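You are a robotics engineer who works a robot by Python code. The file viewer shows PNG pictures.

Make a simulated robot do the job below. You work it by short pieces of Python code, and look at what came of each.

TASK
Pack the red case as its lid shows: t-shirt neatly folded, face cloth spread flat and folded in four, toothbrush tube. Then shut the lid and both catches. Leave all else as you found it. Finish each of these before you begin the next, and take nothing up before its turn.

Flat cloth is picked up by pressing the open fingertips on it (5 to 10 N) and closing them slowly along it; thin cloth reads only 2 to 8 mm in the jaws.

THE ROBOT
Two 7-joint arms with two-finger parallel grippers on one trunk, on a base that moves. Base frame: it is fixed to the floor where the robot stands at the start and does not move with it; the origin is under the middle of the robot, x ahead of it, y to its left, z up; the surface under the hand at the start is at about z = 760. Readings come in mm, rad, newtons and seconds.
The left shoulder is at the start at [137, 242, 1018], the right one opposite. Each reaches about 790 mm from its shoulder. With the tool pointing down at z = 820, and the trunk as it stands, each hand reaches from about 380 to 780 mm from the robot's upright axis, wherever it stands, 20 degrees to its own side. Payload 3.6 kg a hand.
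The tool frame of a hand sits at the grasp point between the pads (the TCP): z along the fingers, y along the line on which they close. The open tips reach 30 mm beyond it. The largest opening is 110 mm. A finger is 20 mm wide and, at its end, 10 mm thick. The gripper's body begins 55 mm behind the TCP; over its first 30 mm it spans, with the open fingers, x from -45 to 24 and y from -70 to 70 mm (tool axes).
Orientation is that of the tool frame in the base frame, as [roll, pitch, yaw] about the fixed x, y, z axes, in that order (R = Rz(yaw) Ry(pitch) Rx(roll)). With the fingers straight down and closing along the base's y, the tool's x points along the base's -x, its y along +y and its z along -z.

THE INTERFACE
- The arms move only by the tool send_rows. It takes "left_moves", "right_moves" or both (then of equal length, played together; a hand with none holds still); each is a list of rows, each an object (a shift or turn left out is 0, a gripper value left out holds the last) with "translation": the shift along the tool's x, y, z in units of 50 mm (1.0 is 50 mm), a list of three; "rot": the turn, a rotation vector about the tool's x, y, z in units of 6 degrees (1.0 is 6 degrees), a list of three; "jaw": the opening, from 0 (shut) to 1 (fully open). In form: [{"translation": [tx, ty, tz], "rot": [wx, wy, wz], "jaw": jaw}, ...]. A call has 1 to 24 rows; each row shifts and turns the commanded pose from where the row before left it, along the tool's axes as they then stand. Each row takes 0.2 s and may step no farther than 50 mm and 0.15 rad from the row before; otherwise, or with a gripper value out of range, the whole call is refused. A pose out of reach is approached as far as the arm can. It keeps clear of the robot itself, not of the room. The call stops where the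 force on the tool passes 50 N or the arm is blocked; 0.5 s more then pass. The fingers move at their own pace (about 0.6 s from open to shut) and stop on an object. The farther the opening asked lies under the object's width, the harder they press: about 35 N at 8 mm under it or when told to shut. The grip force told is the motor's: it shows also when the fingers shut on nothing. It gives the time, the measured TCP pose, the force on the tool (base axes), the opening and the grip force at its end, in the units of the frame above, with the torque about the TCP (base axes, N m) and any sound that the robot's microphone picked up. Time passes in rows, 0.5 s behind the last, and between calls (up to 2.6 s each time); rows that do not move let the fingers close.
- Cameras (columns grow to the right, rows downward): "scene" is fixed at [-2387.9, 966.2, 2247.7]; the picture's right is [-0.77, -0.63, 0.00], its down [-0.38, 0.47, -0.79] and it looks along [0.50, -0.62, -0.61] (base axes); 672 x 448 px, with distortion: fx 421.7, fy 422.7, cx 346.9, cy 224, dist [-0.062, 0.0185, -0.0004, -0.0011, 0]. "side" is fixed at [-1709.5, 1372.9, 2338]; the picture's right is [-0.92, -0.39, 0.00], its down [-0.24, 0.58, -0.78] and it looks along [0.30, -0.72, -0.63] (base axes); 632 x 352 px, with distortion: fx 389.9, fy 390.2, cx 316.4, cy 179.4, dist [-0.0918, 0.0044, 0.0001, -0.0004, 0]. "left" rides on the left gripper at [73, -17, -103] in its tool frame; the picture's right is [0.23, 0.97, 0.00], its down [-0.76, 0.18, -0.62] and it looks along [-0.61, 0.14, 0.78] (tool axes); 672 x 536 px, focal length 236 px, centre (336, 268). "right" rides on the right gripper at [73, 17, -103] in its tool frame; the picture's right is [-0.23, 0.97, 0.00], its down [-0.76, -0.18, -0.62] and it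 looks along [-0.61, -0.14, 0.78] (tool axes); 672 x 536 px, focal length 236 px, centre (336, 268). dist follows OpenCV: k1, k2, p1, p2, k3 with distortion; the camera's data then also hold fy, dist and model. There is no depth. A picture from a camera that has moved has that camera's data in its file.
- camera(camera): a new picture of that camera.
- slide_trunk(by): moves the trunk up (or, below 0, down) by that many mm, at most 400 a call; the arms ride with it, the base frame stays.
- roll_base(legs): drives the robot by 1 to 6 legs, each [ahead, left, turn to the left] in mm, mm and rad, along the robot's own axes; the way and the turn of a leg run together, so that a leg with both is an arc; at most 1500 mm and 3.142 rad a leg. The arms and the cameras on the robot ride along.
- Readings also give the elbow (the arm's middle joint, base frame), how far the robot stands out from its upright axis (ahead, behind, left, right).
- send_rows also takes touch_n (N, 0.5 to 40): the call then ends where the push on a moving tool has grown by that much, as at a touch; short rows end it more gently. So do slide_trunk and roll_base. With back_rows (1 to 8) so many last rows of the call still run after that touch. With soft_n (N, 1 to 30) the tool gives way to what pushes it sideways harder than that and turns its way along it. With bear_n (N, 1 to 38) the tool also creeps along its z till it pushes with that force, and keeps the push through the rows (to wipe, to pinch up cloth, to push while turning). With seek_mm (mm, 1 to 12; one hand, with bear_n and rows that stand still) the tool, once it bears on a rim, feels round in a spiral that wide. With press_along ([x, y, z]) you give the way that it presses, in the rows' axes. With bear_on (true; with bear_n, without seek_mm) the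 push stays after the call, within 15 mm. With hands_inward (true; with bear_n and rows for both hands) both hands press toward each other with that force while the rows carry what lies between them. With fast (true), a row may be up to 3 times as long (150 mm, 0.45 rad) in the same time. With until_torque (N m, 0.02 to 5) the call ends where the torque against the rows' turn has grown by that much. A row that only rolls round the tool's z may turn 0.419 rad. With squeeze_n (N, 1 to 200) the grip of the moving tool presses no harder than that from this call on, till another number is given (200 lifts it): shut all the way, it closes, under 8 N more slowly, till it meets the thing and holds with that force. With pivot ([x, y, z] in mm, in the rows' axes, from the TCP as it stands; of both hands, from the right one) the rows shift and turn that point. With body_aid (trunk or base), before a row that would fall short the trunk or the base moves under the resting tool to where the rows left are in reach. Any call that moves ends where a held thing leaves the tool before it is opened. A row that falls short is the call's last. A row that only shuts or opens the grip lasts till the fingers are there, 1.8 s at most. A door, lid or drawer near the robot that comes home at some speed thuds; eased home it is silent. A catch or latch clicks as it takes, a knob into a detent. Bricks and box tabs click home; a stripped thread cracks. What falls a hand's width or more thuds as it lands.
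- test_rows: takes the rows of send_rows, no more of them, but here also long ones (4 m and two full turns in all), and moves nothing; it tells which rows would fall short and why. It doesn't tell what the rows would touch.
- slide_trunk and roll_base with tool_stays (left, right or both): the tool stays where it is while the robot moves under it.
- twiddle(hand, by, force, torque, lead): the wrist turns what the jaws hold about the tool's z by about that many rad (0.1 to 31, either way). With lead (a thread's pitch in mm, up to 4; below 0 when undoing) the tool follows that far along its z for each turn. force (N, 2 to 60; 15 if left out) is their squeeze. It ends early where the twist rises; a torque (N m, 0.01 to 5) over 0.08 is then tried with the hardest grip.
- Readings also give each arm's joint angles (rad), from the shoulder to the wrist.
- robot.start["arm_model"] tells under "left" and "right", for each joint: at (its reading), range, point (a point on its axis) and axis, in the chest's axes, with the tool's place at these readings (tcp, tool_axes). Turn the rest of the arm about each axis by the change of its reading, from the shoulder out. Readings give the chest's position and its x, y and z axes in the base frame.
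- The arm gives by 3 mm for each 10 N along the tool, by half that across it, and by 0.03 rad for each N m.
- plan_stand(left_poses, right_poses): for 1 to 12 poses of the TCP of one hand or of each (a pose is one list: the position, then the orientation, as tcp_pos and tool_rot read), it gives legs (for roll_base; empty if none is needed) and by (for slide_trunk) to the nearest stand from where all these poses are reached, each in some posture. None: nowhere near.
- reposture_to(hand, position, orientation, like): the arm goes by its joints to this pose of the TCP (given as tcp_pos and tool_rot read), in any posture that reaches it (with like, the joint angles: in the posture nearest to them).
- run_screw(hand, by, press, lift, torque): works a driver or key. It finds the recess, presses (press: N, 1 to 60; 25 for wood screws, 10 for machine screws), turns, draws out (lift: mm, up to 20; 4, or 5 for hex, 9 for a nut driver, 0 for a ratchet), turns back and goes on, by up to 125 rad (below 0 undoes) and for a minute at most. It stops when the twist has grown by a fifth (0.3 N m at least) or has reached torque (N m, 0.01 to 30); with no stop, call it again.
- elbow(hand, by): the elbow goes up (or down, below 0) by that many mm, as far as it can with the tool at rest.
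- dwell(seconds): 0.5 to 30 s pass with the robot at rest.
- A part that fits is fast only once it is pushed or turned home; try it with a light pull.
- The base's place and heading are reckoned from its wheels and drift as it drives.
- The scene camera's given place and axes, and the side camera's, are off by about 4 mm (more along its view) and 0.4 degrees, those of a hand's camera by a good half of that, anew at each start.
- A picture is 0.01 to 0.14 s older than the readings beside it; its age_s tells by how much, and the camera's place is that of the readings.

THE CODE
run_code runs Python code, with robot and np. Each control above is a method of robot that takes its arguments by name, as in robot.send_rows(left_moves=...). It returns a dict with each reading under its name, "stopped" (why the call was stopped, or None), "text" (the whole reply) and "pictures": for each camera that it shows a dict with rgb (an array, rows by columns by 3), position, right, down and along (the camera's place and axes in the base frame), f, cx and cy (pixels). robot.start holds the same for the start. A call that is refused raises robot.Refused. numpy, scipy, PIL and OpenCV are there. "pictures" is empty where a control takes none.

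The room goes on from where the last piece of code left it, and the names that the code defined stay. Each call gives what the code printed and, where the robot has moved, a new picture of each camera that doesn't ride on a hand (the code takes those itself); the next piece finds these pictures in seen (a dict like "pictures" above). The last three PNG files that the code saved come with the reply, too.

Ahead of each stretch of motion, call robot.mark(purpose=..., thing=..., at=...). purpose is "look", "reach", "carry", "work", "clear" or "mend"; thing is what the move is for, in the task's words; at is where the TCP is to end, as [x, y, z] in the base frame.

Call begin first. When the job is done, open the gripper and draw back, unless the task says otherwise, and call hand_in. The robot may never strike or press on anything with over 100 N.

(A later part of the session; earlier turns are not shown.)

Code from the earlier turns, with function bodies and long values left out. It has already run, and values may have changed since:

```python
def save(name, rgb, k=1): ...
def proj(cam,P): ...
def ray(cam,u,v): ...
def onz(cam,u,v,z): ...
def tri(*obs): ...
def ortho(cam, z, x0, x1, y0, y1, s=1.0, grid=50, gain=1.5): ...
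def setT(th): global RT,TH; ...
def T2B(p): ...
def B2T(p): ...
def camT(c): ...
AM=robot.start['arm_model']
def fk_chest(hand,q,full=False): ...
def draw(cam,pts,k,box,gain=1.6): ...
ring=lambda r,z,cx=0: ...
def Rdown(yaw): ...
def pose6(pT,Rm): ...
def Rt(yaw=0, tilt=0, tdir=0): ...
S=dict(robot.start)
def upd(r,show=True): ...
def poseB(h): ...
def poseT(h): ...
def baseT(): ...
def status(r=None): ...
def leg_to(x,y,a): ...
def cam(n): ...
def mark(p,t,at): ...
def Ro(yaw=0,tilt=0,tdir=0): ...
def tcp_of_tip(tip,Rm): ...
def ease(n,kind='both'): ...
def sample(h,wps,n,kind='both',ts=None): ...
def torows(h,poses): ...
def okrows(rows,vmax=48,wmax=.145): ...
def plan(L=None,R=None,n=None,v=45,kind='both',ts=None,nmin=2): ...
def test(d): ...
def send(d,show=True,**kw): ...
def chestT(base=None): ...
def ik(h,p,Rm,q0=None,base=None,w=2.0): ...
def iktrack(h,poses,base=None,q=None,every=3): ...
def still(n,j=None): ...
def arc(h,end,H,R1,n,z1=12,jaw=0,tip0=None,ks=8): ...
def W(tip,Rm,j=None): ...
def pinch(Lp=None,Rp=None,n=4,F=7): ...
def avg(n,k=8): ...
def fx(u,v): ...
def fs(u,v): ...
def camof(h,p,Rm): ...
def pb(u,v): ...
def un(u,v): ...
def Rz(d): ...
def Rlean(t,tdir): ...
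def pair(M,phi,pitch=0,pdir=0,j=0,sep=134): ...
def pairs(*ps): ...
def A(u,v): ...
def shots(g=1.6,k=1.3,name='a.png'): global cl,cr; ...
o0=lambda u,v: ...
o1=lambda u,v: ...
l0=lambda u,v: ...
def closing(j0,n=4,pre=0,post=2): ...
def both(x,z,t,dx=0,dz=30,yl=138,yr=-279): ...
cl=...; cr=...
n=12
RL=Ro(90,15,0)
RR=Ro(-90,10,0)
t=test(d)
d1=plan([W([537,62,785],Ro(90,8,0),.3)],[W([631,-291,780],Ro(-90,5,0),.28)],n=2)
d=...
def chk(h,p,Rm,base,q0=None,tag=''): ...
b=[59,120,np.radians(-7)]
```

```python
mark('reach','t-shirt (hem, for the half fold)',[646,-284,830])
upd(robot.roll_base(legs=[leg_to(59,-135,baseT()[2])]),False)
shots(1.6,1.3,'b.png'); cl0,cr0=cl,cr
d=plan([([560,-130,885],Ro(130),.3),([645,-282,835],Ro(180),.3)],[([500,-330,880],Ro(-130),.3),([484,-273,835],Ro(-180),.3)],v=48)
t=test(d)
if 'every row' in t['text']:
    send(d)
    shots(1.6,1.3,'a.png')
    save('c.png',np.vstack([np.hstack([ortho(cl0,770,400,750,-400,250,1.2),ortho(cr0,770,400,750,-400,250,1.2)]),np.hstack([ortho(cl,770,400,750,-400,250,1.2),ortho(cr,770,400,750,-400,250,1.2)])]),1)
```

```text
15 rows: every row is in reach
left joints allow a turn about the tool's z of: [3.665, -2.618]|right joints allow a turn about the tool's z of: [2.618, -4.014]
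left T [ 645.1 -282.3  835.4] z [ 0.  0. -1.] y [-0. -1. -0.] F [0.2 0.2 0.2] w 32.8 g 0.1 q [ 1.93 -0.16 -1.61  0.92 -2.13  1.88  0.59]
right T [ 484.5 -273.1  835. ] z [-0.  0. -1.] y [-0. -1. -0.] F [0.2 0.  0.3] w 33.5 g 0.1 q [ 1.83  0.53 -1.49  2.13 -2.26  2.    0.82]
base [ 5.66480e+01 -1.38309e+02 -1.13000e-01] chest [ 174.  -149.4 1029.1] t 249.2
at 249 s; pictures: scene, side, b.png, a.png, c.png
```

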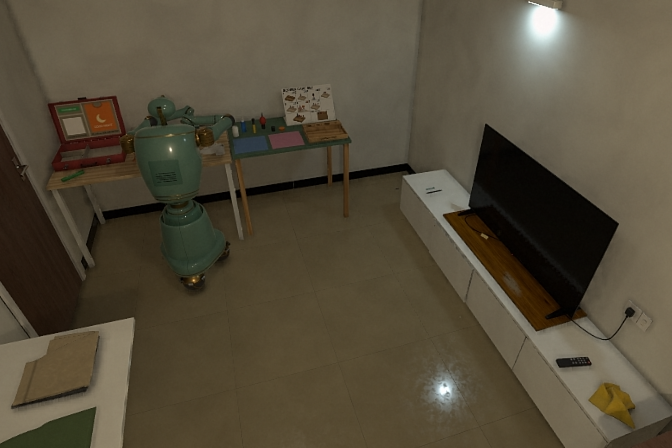

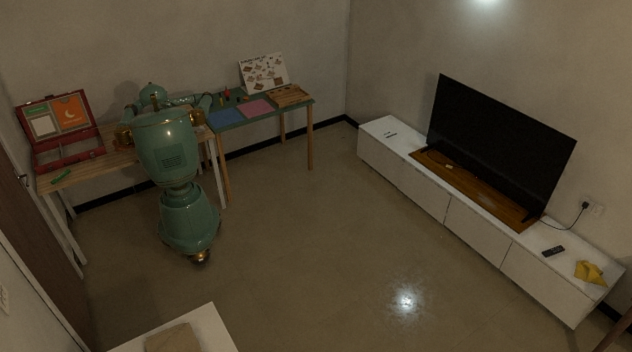

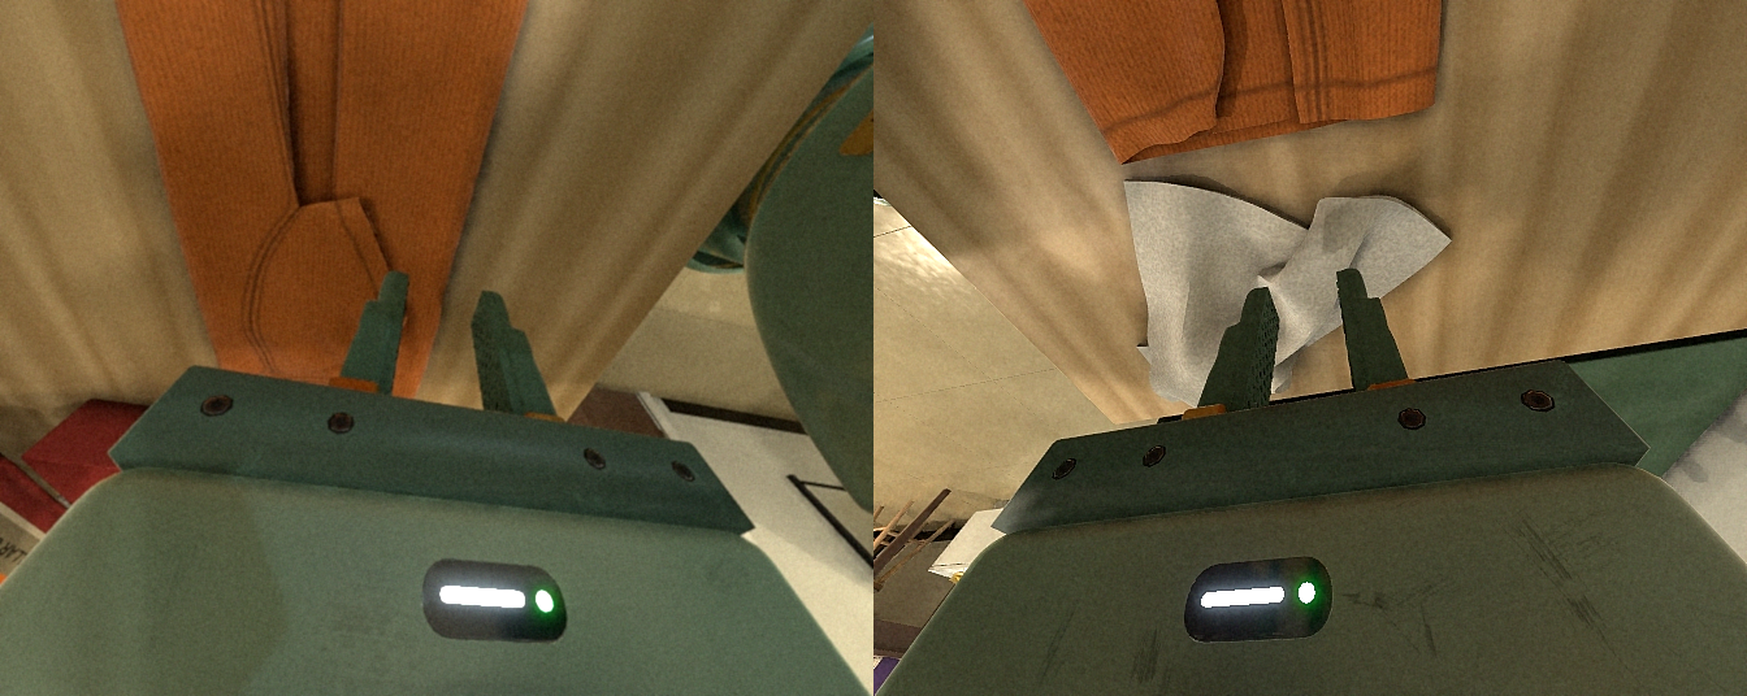

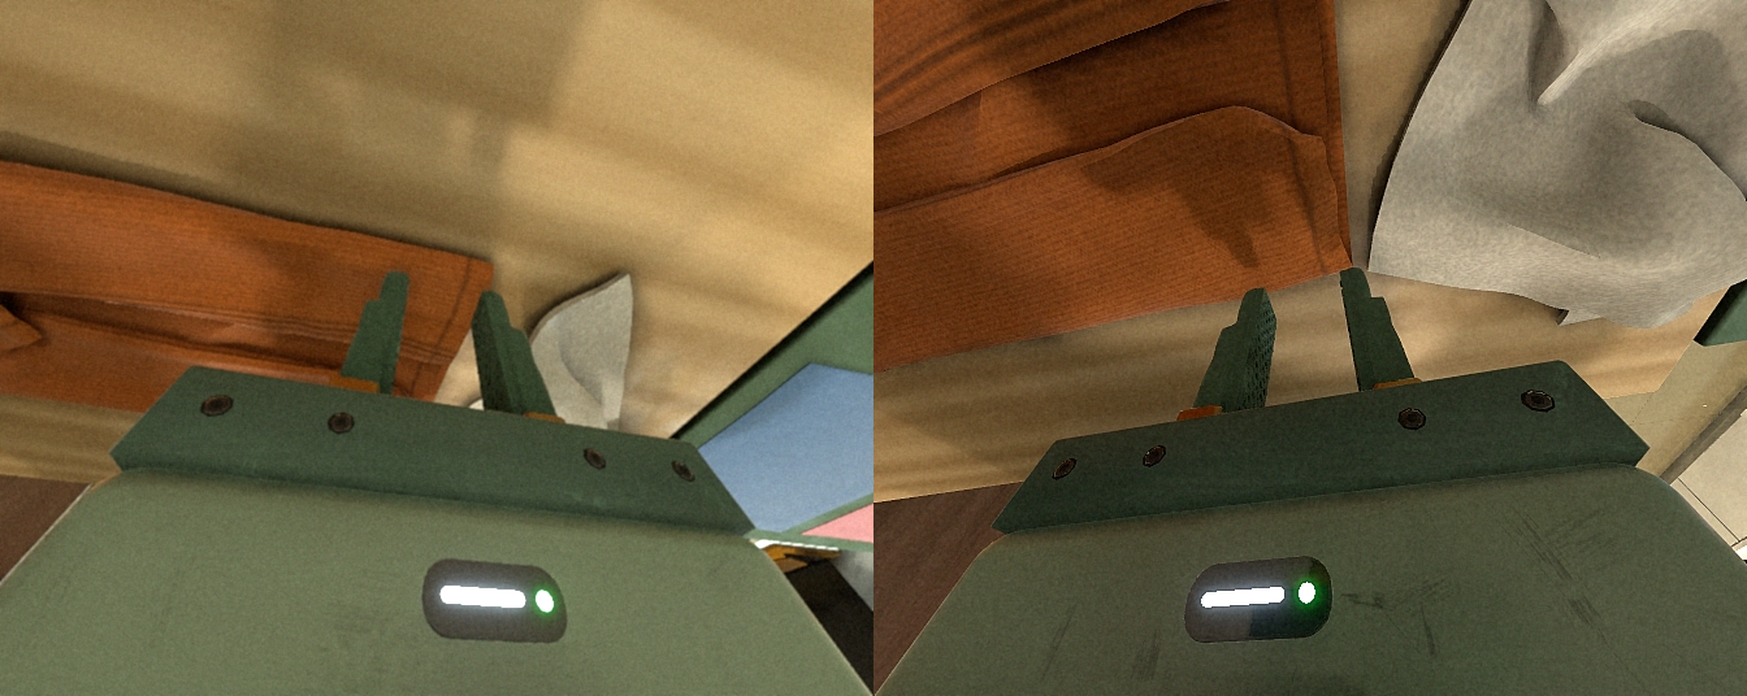

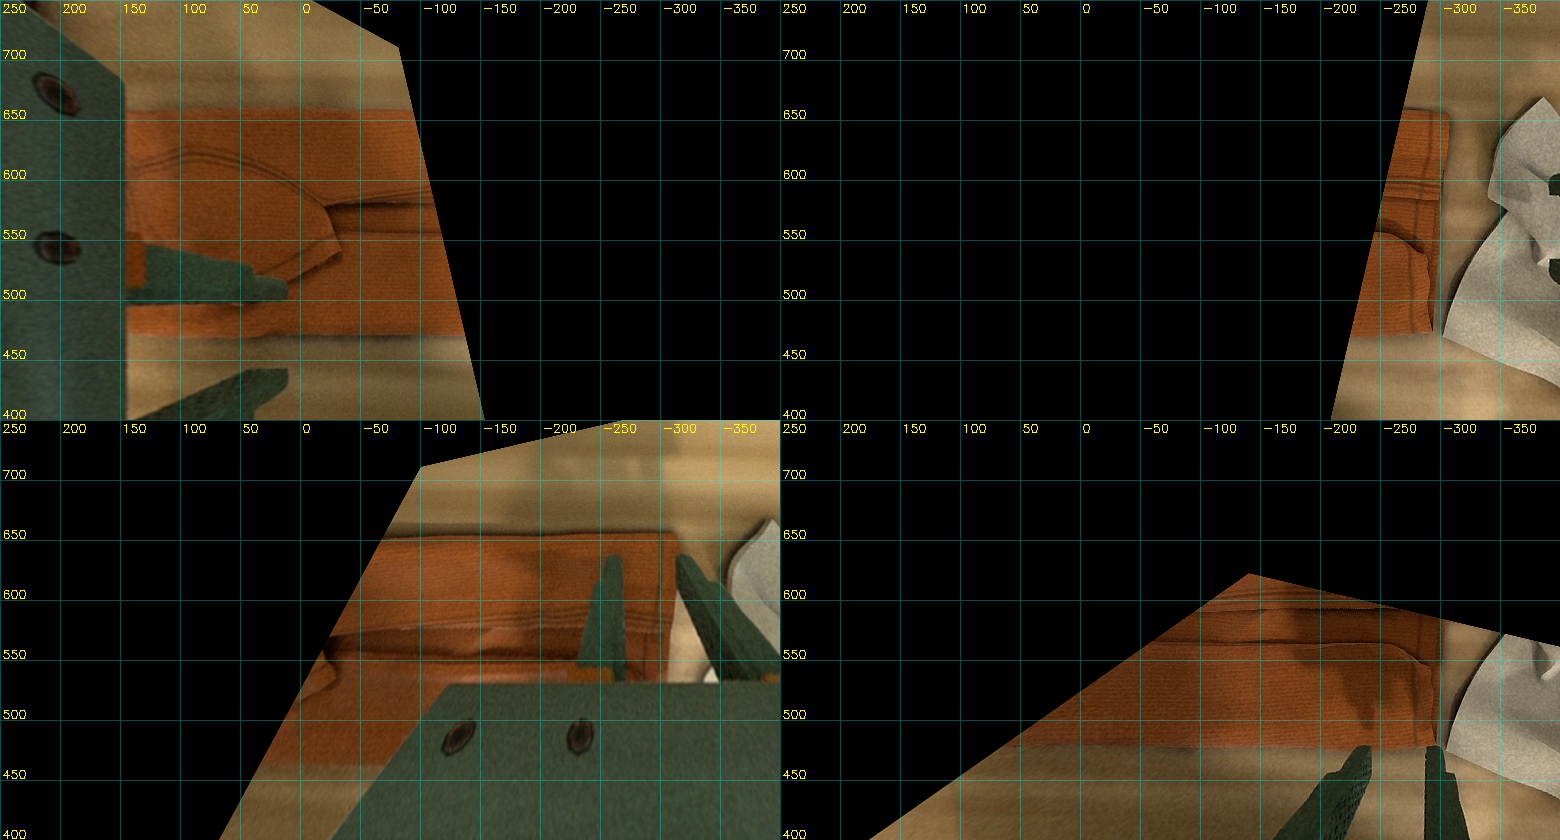

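```python
r=pinch(([643,-288,800],),([490,-271,800],))
shots(1.6,1.3,'a.png')
```

```text
touch [('left', array([ 642.7, -288.1,  794.8]), [0.8, 0.9, 9.3]), ('right', array([ 489.2, -270.9,  795.8]), [-0.3, -1.1, 7.1])]
left joints allow a turn about the tool's z of: [3.665, -2.618]|right joints allow a turn about the tool's z of: [2.443, -4.014]
left T [ 642.5 -288.5  795. ] z [-0. -0. -1.] y [ 0. -1.  0.] F [-0.2  1.   6.9] w 2.2 g 35.0 q [ 1.85 -0.19 -1.63  0.88 -2.14  1.81  0.62]
right T [ 489.3 -270.9  796. ] z [ 0.01  0.01 -1.  ] y [-0.   -1.   -0.01] F [ 0.6 -0.1  6.9] w 2.2 g 34.9 q [ 1.76  0.53 -1.55  2.11 -2.33  1.93  0.84]
base [ 5.66480e+01 -1.38309e+02 -1.13000e-01] chest [ 173.1 -149.  1029.2] t 253.9
at 254 s; pictures: scene, side, a.png
```

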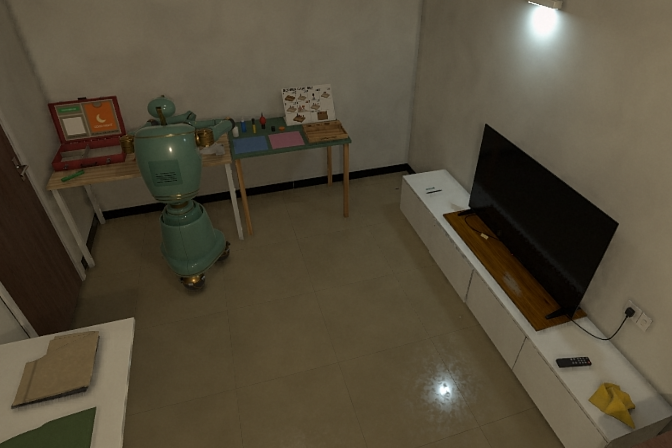

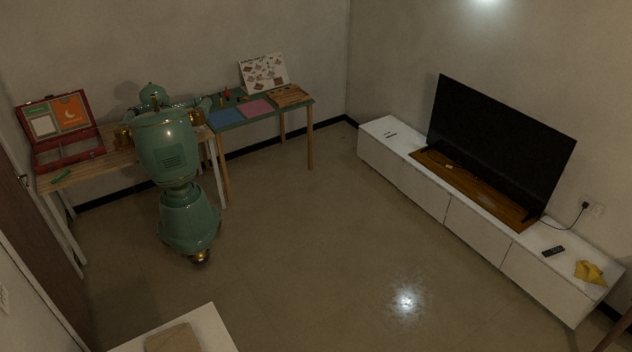

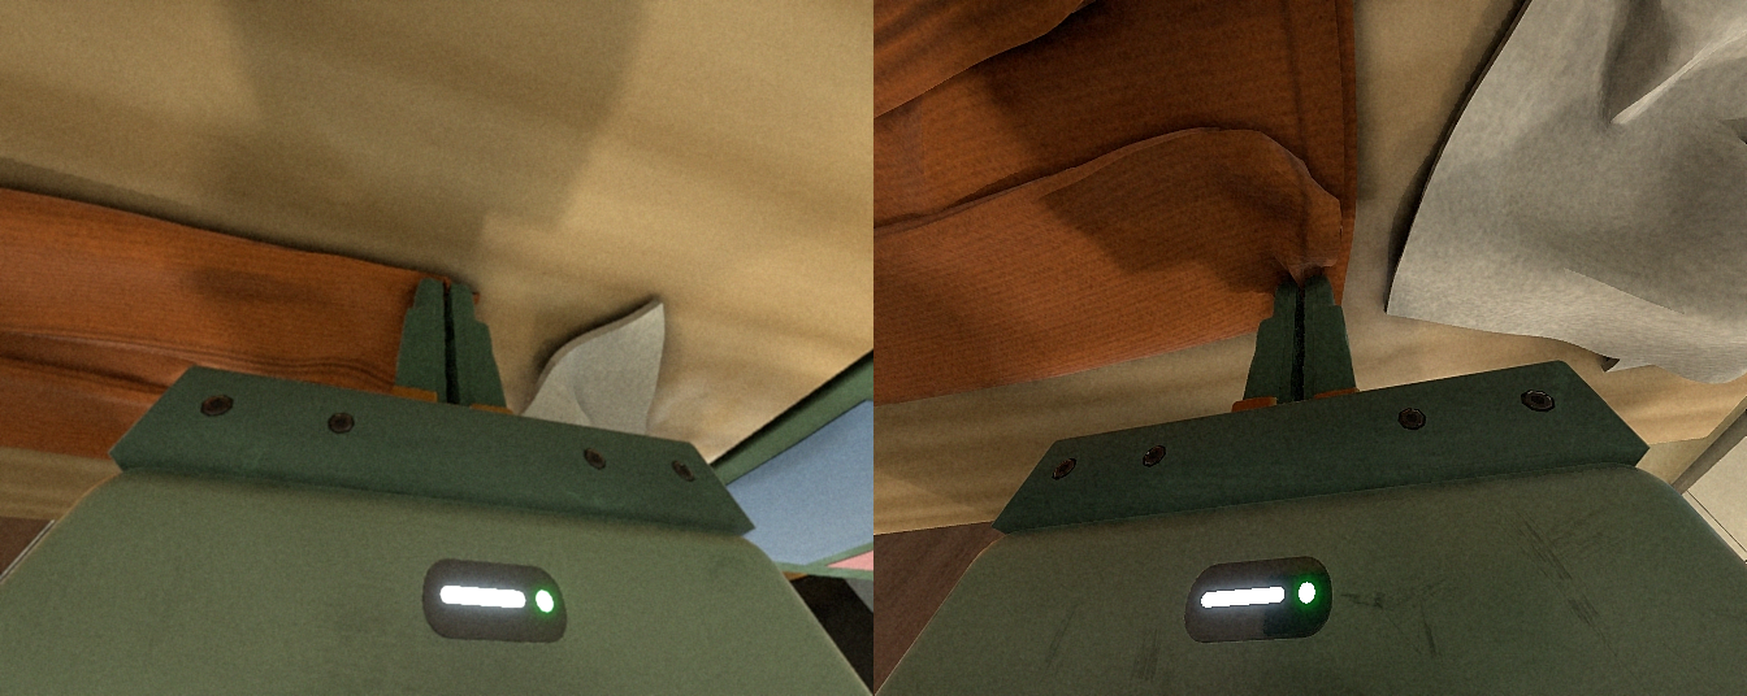

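```python
mark('work','t-shirt (fold hem to collar)',[643,-205,898])
d=plan([([643,-275,845],Ro(180),0),([643,-245,882],Ro(180),0),([643,-203,898],Ro(180),0)],[([489,-260,845],Ro(-180),0),([489,-233,882],Ro(-180),0),([489,-195,898],Ro(-180),0)],n=7)
test(d); send(d)
shots(1.6,1.3,'a.png')
```

```text
7 rows: every row is in reach
left joints allow a turn about the tool's z of: [3.665, -2.618]|right joints allow a turn about the tool's z of: [2.618, -4.014]
left T [ 643.8 -202.6  895. ] z [-0.  0. -1.] y [ 0. -1. -0.] F [0.1 0.6 0.2] w 2.2 g 35.3 q [ 2.05  0.12 -1.6   1.27 -2.07  1.97  0.62]
right T [ 489.9 -195.   895.5] z [-0.01 -0.01 -1.  ] y [-0.   -1.    0.01] F [ 0.4 -0.   0.3] w 2.2 g 34.7 q [ 1.96  0.26 -1.43  1.94 -2.17  2.1   0.86]
base [ 5.66480e+01 -1.38309e+02 -1.13000e-01] chest [ 174.  -149.4 1029.1] t 255.9
at 256 s; pictures: scene, side, a.png
```

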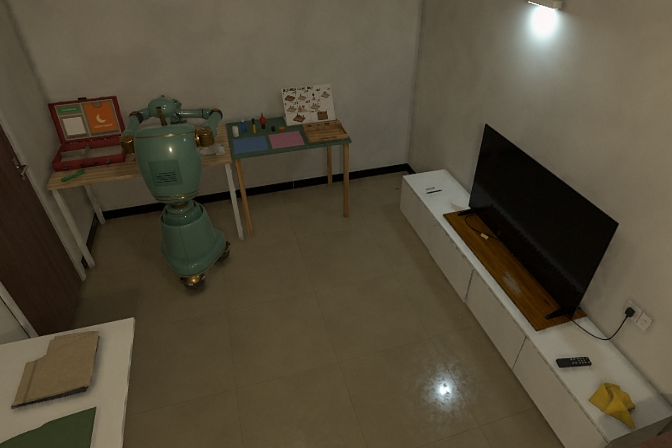

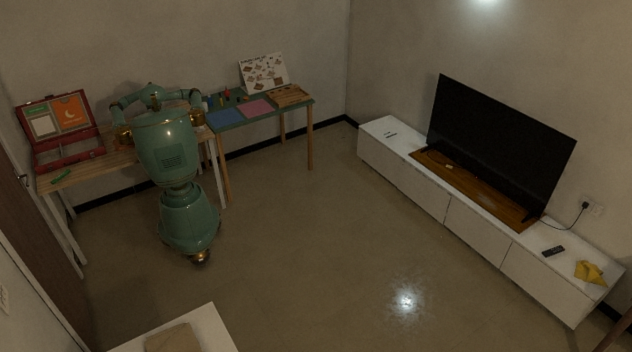

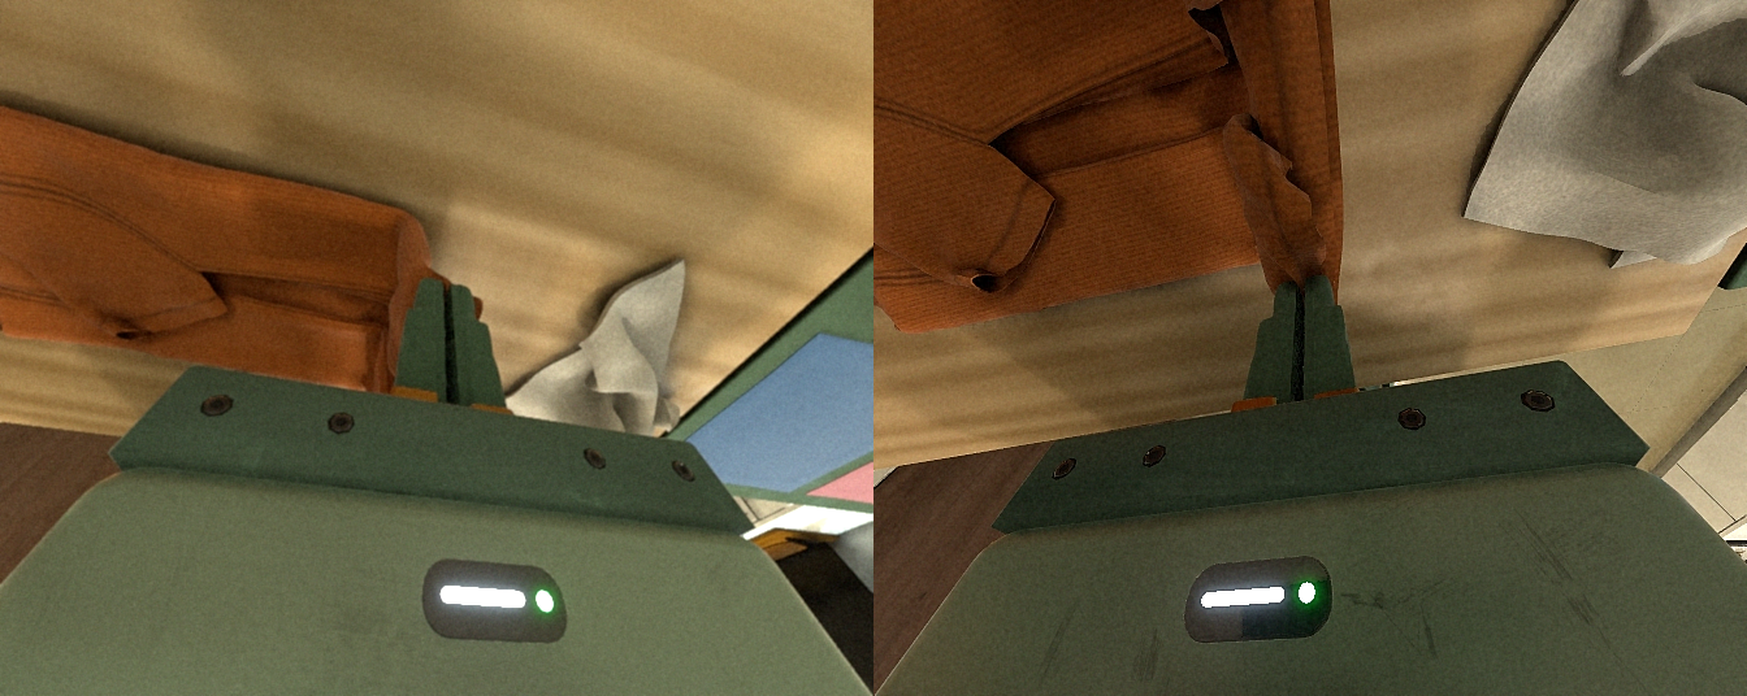

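```python
mark('work','t-shirt (fold hem to collar)',[643,25,895])
b=baseT(); upd(robot.roll_base(legs=[leg_to(59,b[1]+228,b[2])]))
shots(1.6,1.3,'a.png')
save('b.png',np.hstack([ortho(cl,772,400,750,-200,300,1.5),ortho(cr,772,400,750,-200,300,1.5)]),1)
```

```text
left T [646.7  25.  895. ] z [-0.  0. -1.] y [ 0. -1. -0.] F [0.1 0.6 0.1] w 2.2 g 34.9 q [ 2.05  0.12 -1.6   1.27 -2.07  1.97  0.62]
right T [492.8  32.4 895.1] z [-0.01 -0.01 -1.  ] y [ 0.   -1.    0.01] F [0.3 0.1 0.2] w 2.2 g 34.0 q [ 1.96  0.26 -1.43  1.94 -2.17  2.1   0.86]
base [62.147 89.822 -0.113] chest [ 176.6   77.2 1029. ] t 258.1
at 258 s; pictures: scene, side, a.png, b.png
```

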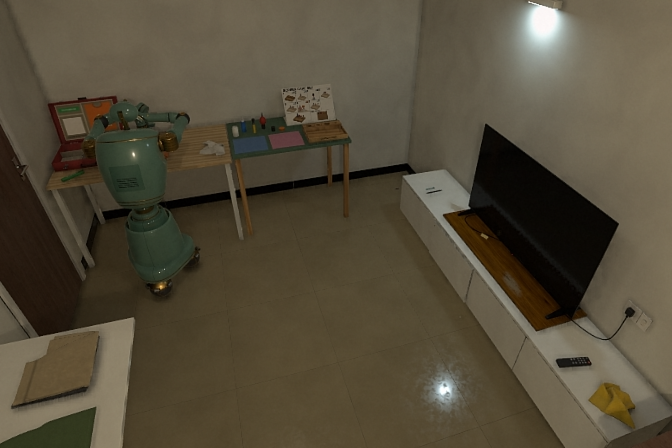

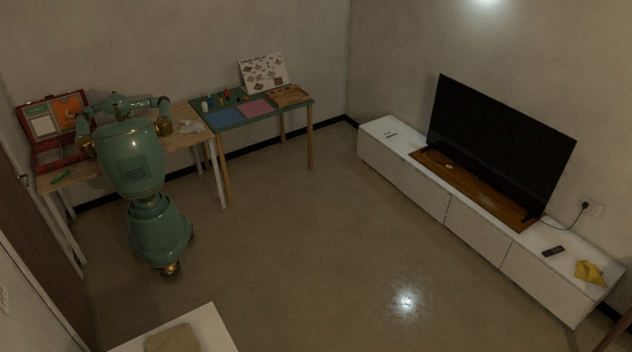

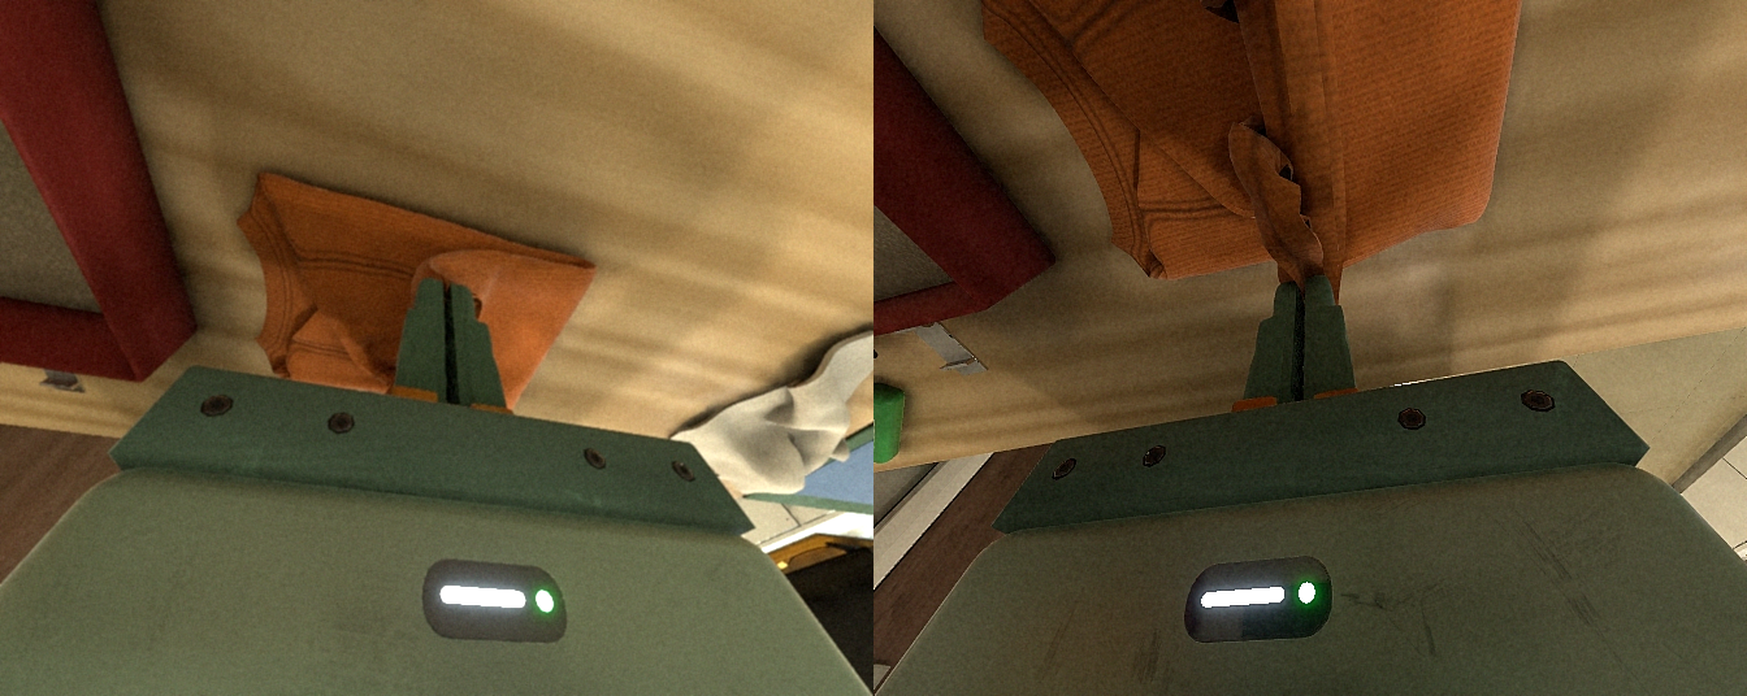

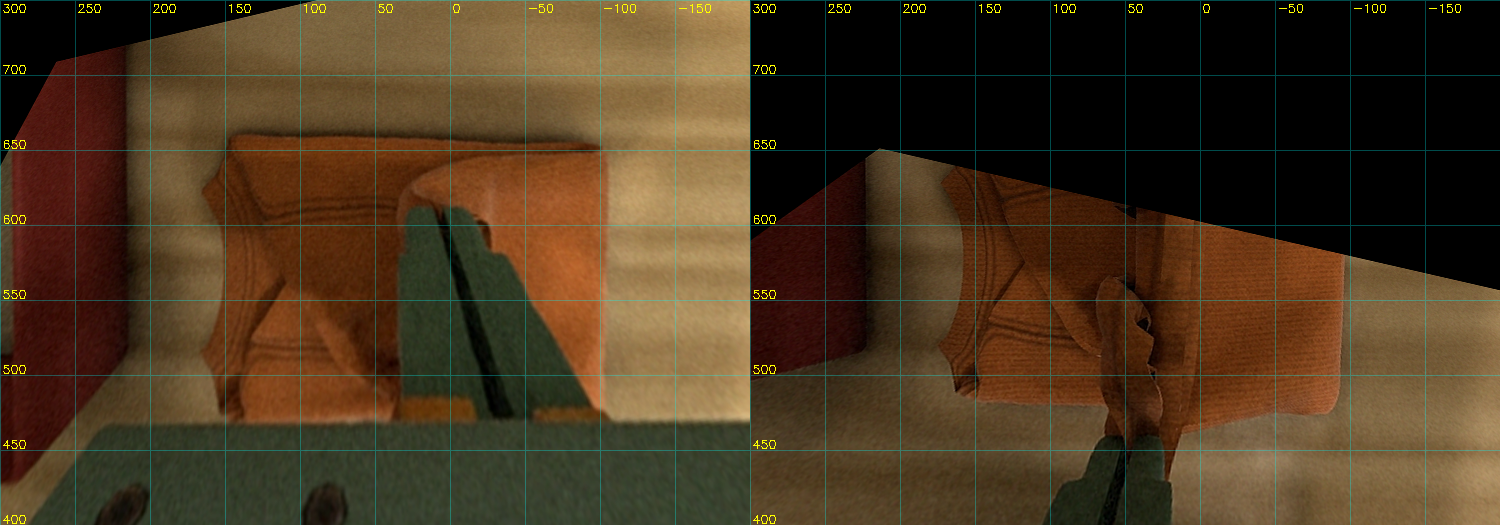

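```python
mark('work','t-shirt (lay the hem down)',[647,100,818])
d=plan([W([647,60,845],Ro(180,5,-90),0),W([647,85,812],Ro(180,10,-90),0),W([647,95,789],Ro(180,14,-90),0)],
       [W([495,67,845],Ro(-180,5,-90),0),W([496,92,812],Ro(-180,10,-90),0),W([496,101,789],Ro(-180,14,-90),0)],n=7)
t=test(d); send(d)
shots(1.6,1.3,'a.png')
save('b.png',np.hstack([ortho(cl,772,400,750,-200,300,1.5),ortho(cr,772,400,750,-200,300,1.5)]),1)
```

```text
7 rows: every row is in reach
left joints allow a turn about the tool's z of: [3.665, -2.618]|right joints allow a turn about the tool's z of: [2.443, -4.014]
left T [647.  101.7 818. ] z [-0.   -0.24 -0.97] y [ 0.   -0.97  0.24] F [-0.1 -0.1 -0.2] w 2.2 g 35.2 q [ 1.78  0.5  -1.48  1.62 -2.09  1.66  0.71]
right T [496.2 107.9 818.4] z [ 0.   -0.24 -0.97] y [ 0.   -0.97  0.24] F [ 0.1 -0.2  0.6] w 2.2 g 34.5 q [ 1.94 -0.12 -1.67  1.61 -2.25  2.11  0.89]
base [62.176 89.961 -0.115] chest [ 176.5   76.9 1029. ] t 260.6
at 261 s; pictures: scene, side, a.png, b.png
```

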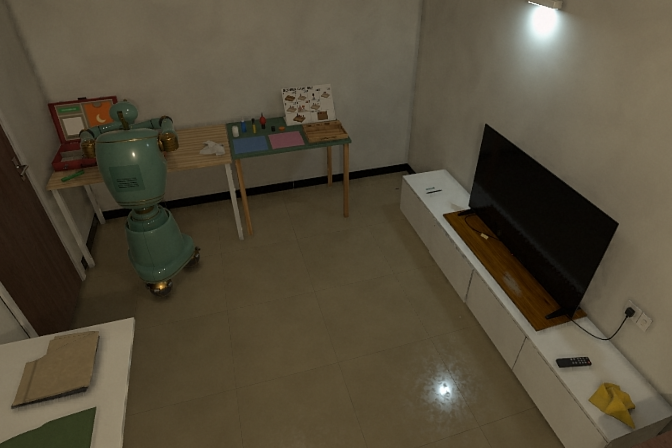

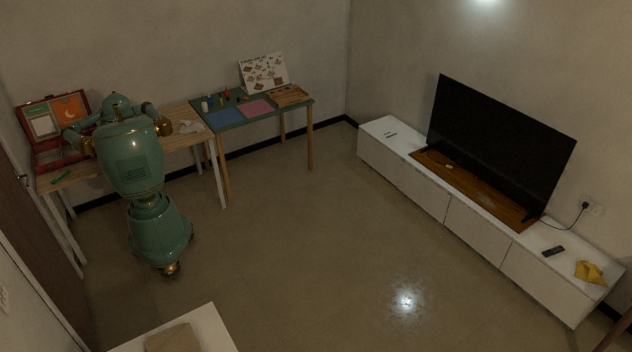

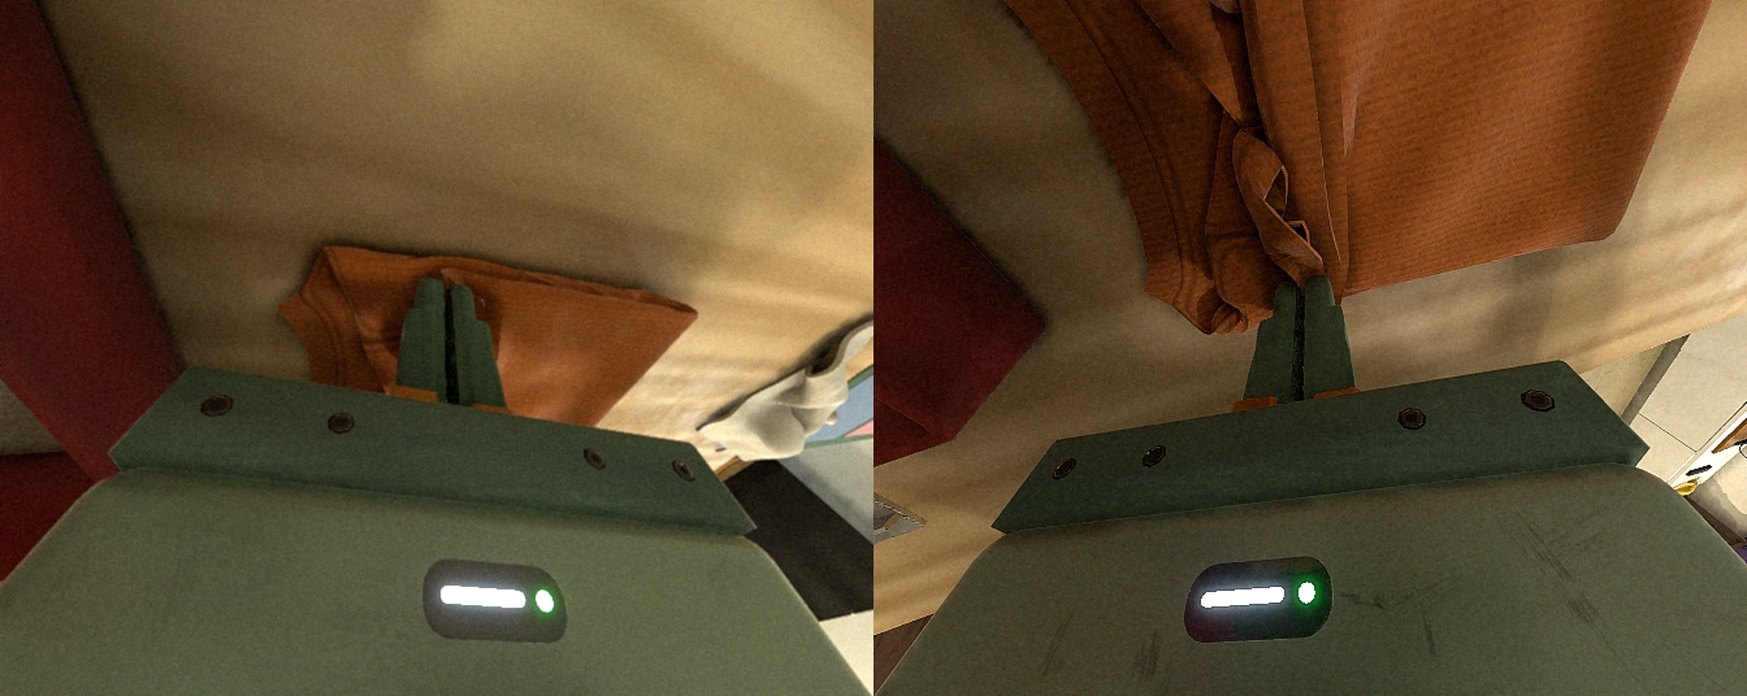

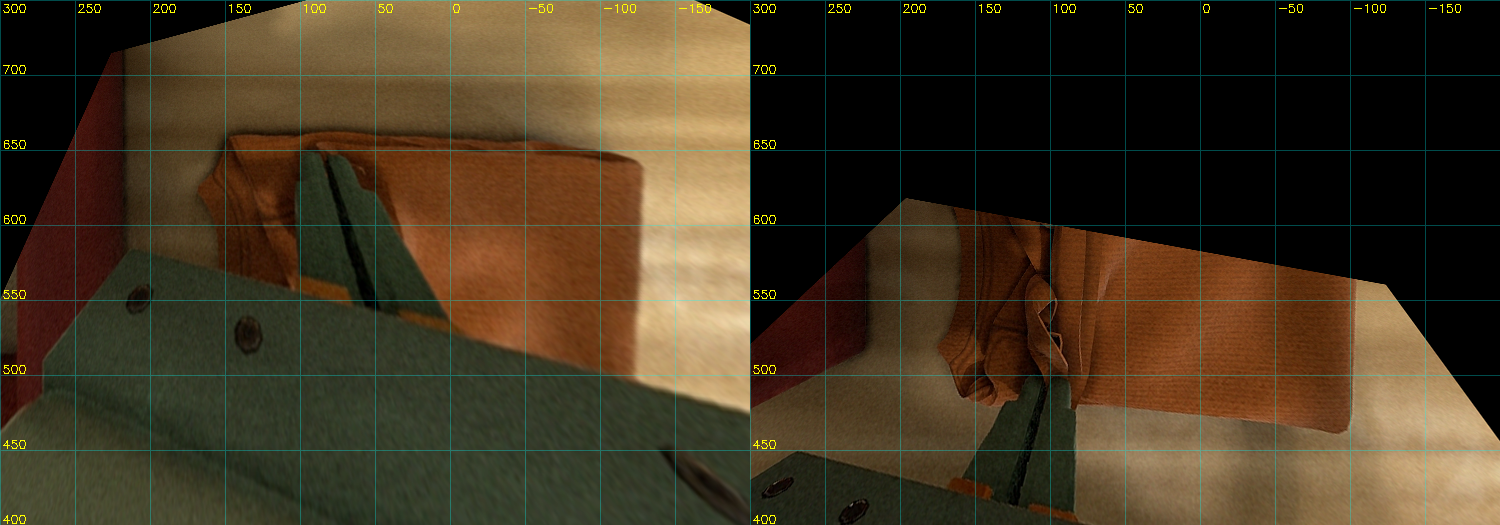

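```python
mark('clear','t-shirt (let go of the hem)',[647,140,880])
d1=plan([W([647,106,791],Ro(180,10,-90),0)],[W([496,108,791],Ro(-180,10,-90),0)],n=1)
d1={k:v+still(2,.28) for k,v in d1.items()}
send(d1,show=False)
d=plan([W([647,128,789],Ro(180,3,-90),.28),W([647,152,792],Ro(180),.28),W([647,152,830],Ro(180),.28),W([644,100,868],Ro(180),.35)],
       [W([496,132,789],Ro(-180,3,-90),.28),W([496,156,792],Ro(-180),.28),W([496,156,830],Ro(-180),.28),W([496,104,868],Ro(-180),.35)],n=10)
t=test(d)
if 'every row' in t['text']: send(d)
shots(1.6,1.3,'a.png')
save('b.png',np.hstack([ortho(cl,780,400,750,-200,300,1.5),ortho(cr,780,400,750,-200,300,1.5)]),1)
```

```text
10 rows: every row is in reach
left joints allow a turn about the tool's z of: [3.665, -2.793]|right joints allow a turn about the tool's z of: [2.443, -4.014]
left T [643.4  99.2 898.2] z [ 0.  0. -1.] y [-0. -1. -0.] F [0.1 0.2 0.1] w 38.5 g 0.1 q [ 2.07  0.36 -1.6   1.51 -2.07  1.98  0.61]
right T [494.9 102.8 897.9] z [ 0.01  0.01 -1.  ] y [-0.   -1.   -0.01] F [-0.2  0.3  0.4] w 38.5 g 0.2 q [ 1.97  0.04 -1.43  1.77 -2.19  2.09  0.92]
base [62.176 89.961 -0.113] chest [ 177.1   76.7 1028.5] t 268.9
at 269 s; pictures: scene, side, a.png, b.png
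```

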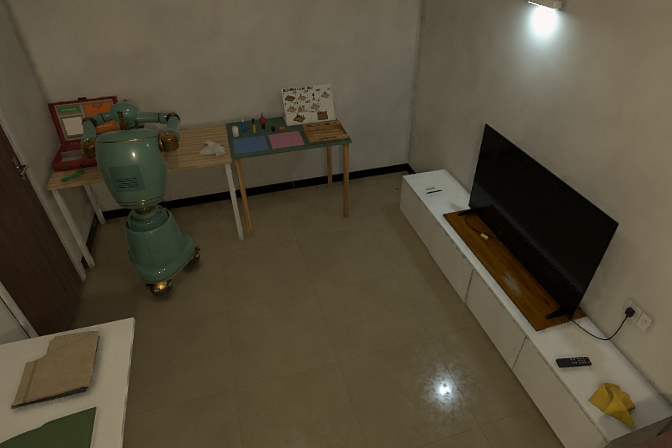

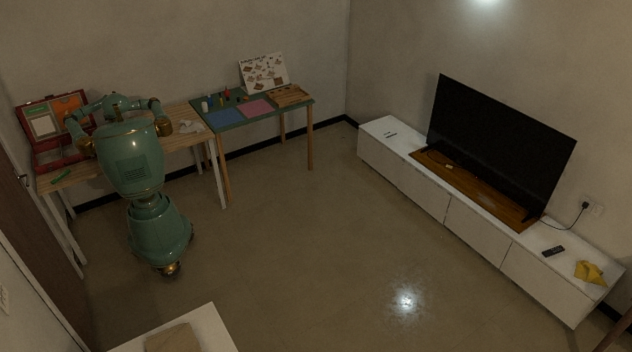

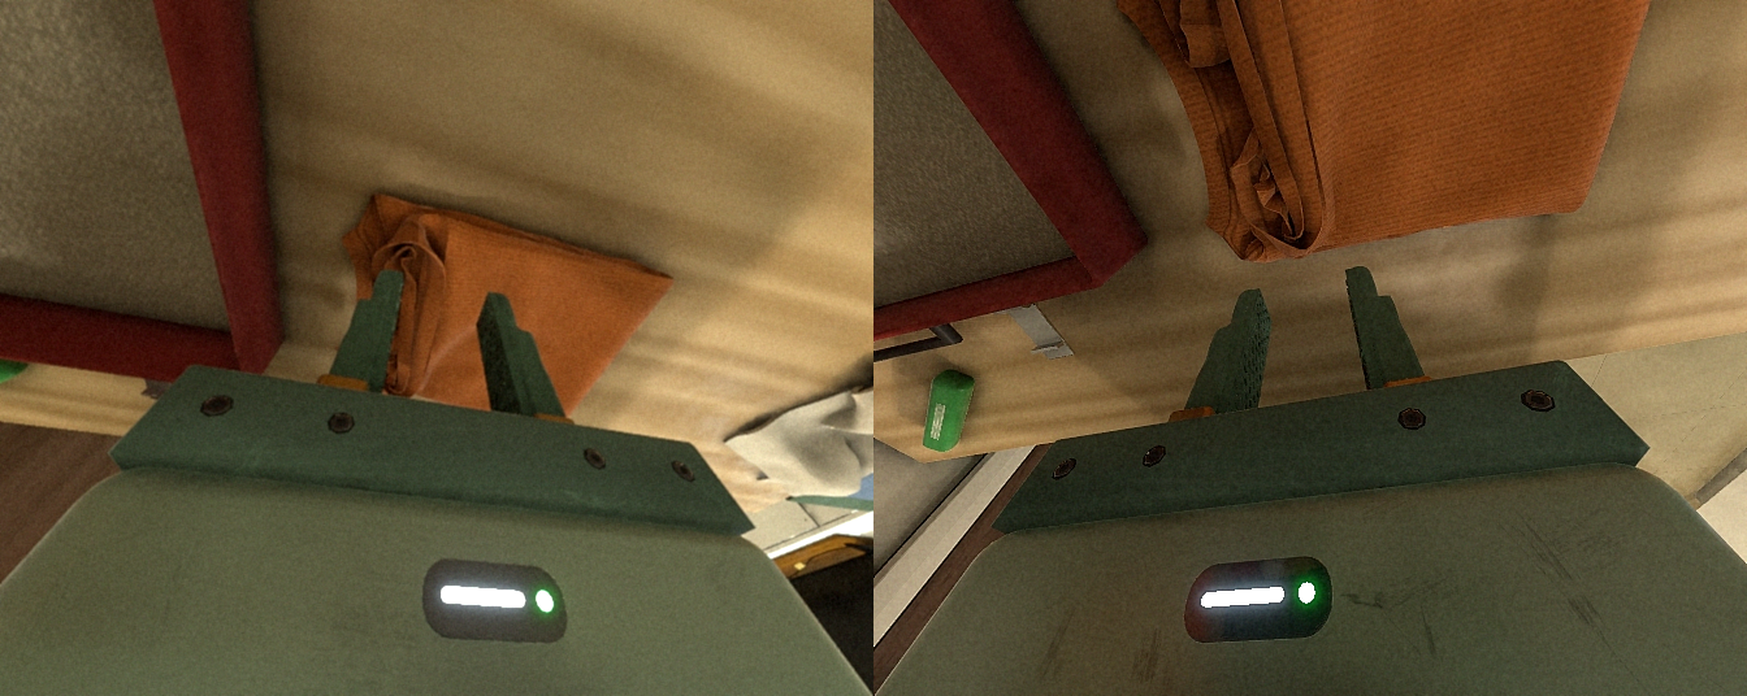

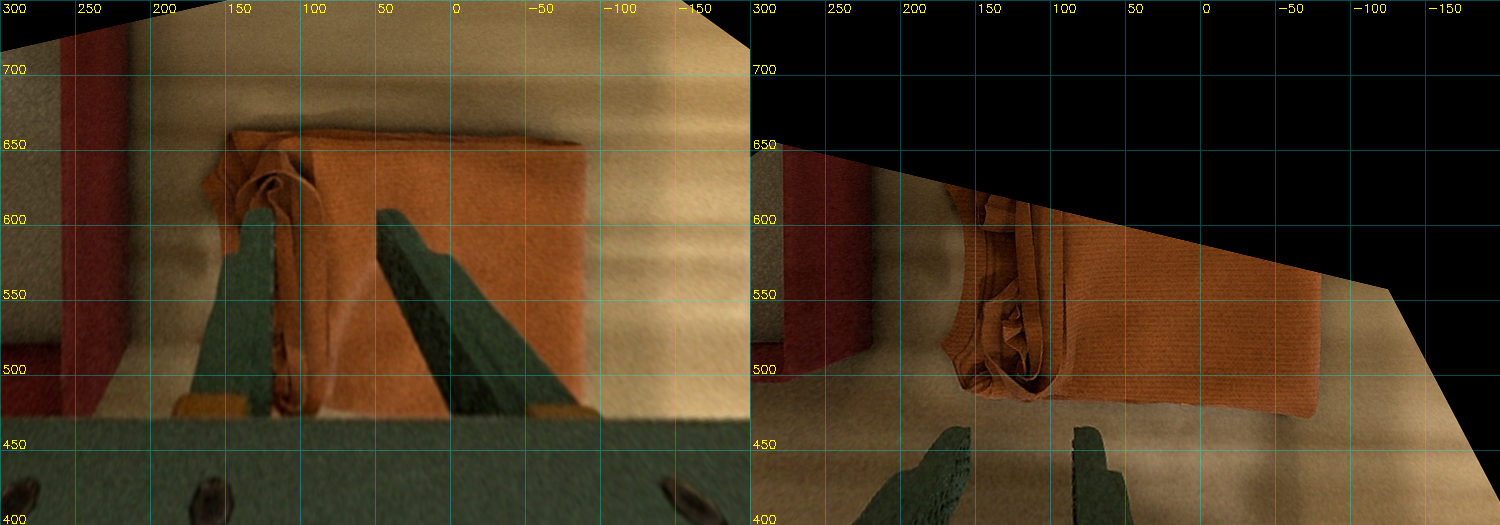

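```python
cl=avg('left',5); cr=avg('right',5)
save('a.png',np.hstack([draw(cl,[],4,(230,130,430,330),2.0),draw(cr,[],4,(170,0,370,200),2.2)]),1)
```

```text
at 269 s; pictures: a.png
```

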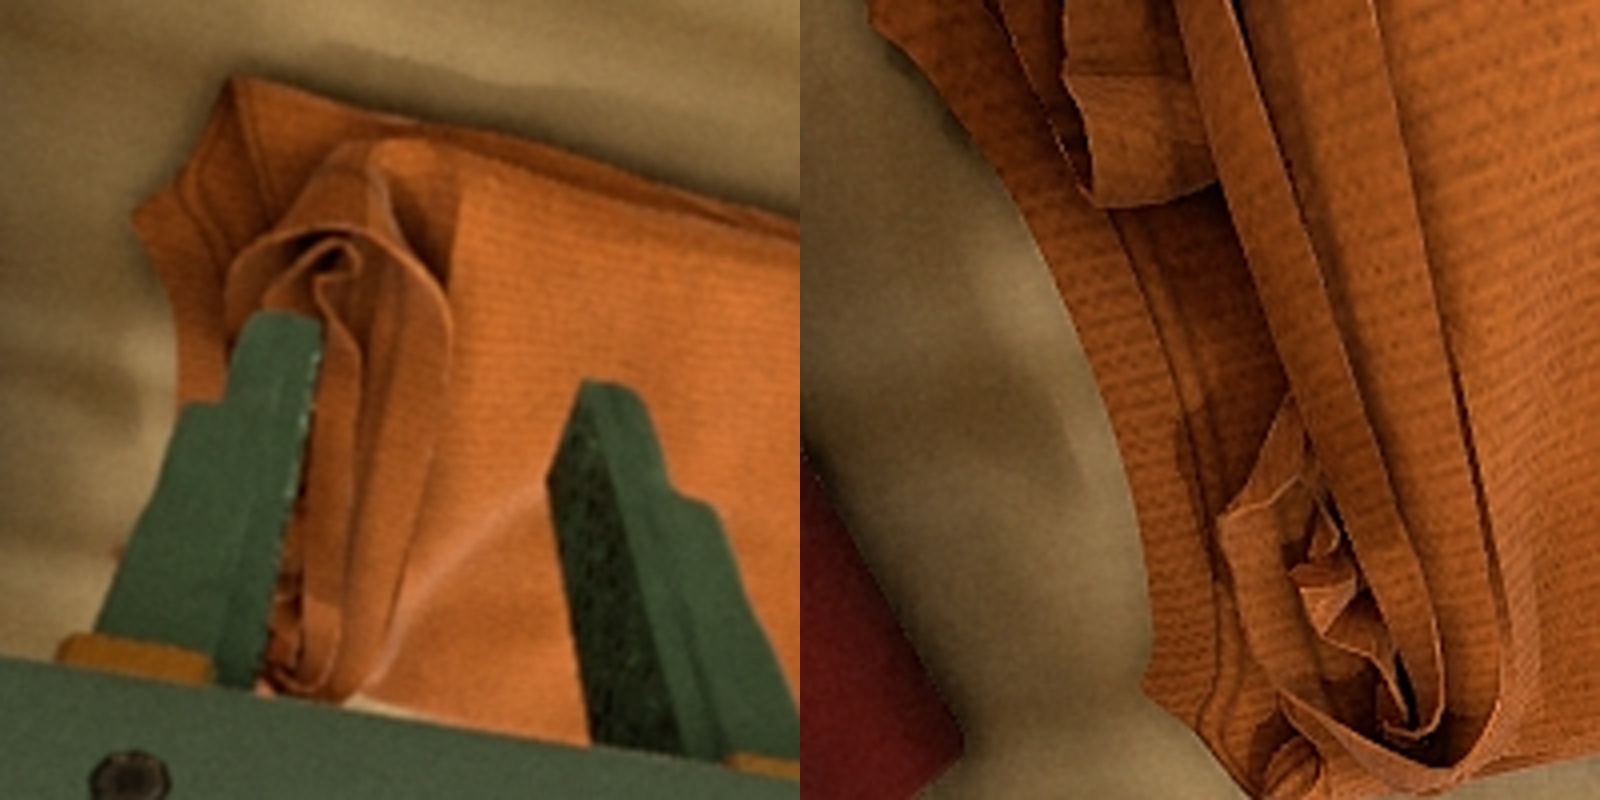

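```python
mark('work','t-shirt (smooth the hem flat)',[622,155,815])
RL=Ro(180,9,180); RR=Ro(-180,9,0)
pts=[(50,825),(48,798),(75,789),(115,785),(156,785),(158,825),(90,866)]
d=plan([W([622,y,z],RL,.35) for y,z in pts],[W([514,y+6,z],RR,.35) for y,z in pts],n=16)
print([okrows(v,49) for v in d.values()])
t=test(d)
if 'every row' in t['text']: send(d,)
shots(1.6,1.3,'a.png')
save('b.png',np.hstack([ortho(cl,785,400,750,-200,300,1.5),ortho(cr,785,400,750,-200,300,1.5)]),1)
```

```text
[True, True]
16 rows: every row is in reach
left joints allow a turn about the tool's z of: [3.491, -2.793]|right joints allow a turn about the tool's z of: [2.443, -4.189]
left T [626.6  89.9 896. ] z [-0.16  0.   -0.99] y [-0. -1. -0.] F [-0.1  0.   0.5] w 38.5 g 0.0 q [ 2.06  0.32 -1.61  1.42 -1.96  2.04  0.55]
right T [510.1  96.  895.8] z [ 0.15 -0.   -0.99] y [-0. -1.  0.] F [-0.   0.2  0.4] w 38.5 g 0.1 q [ 1.99  0.07 -1.46  1.83 -2.3   2.06  0.96]
base [62.176 89.961 -0.113] chest [ 176.4   77.2 1029.6] t 272.6
at 273 s; pictures: scene, side, a.png, b.png
```

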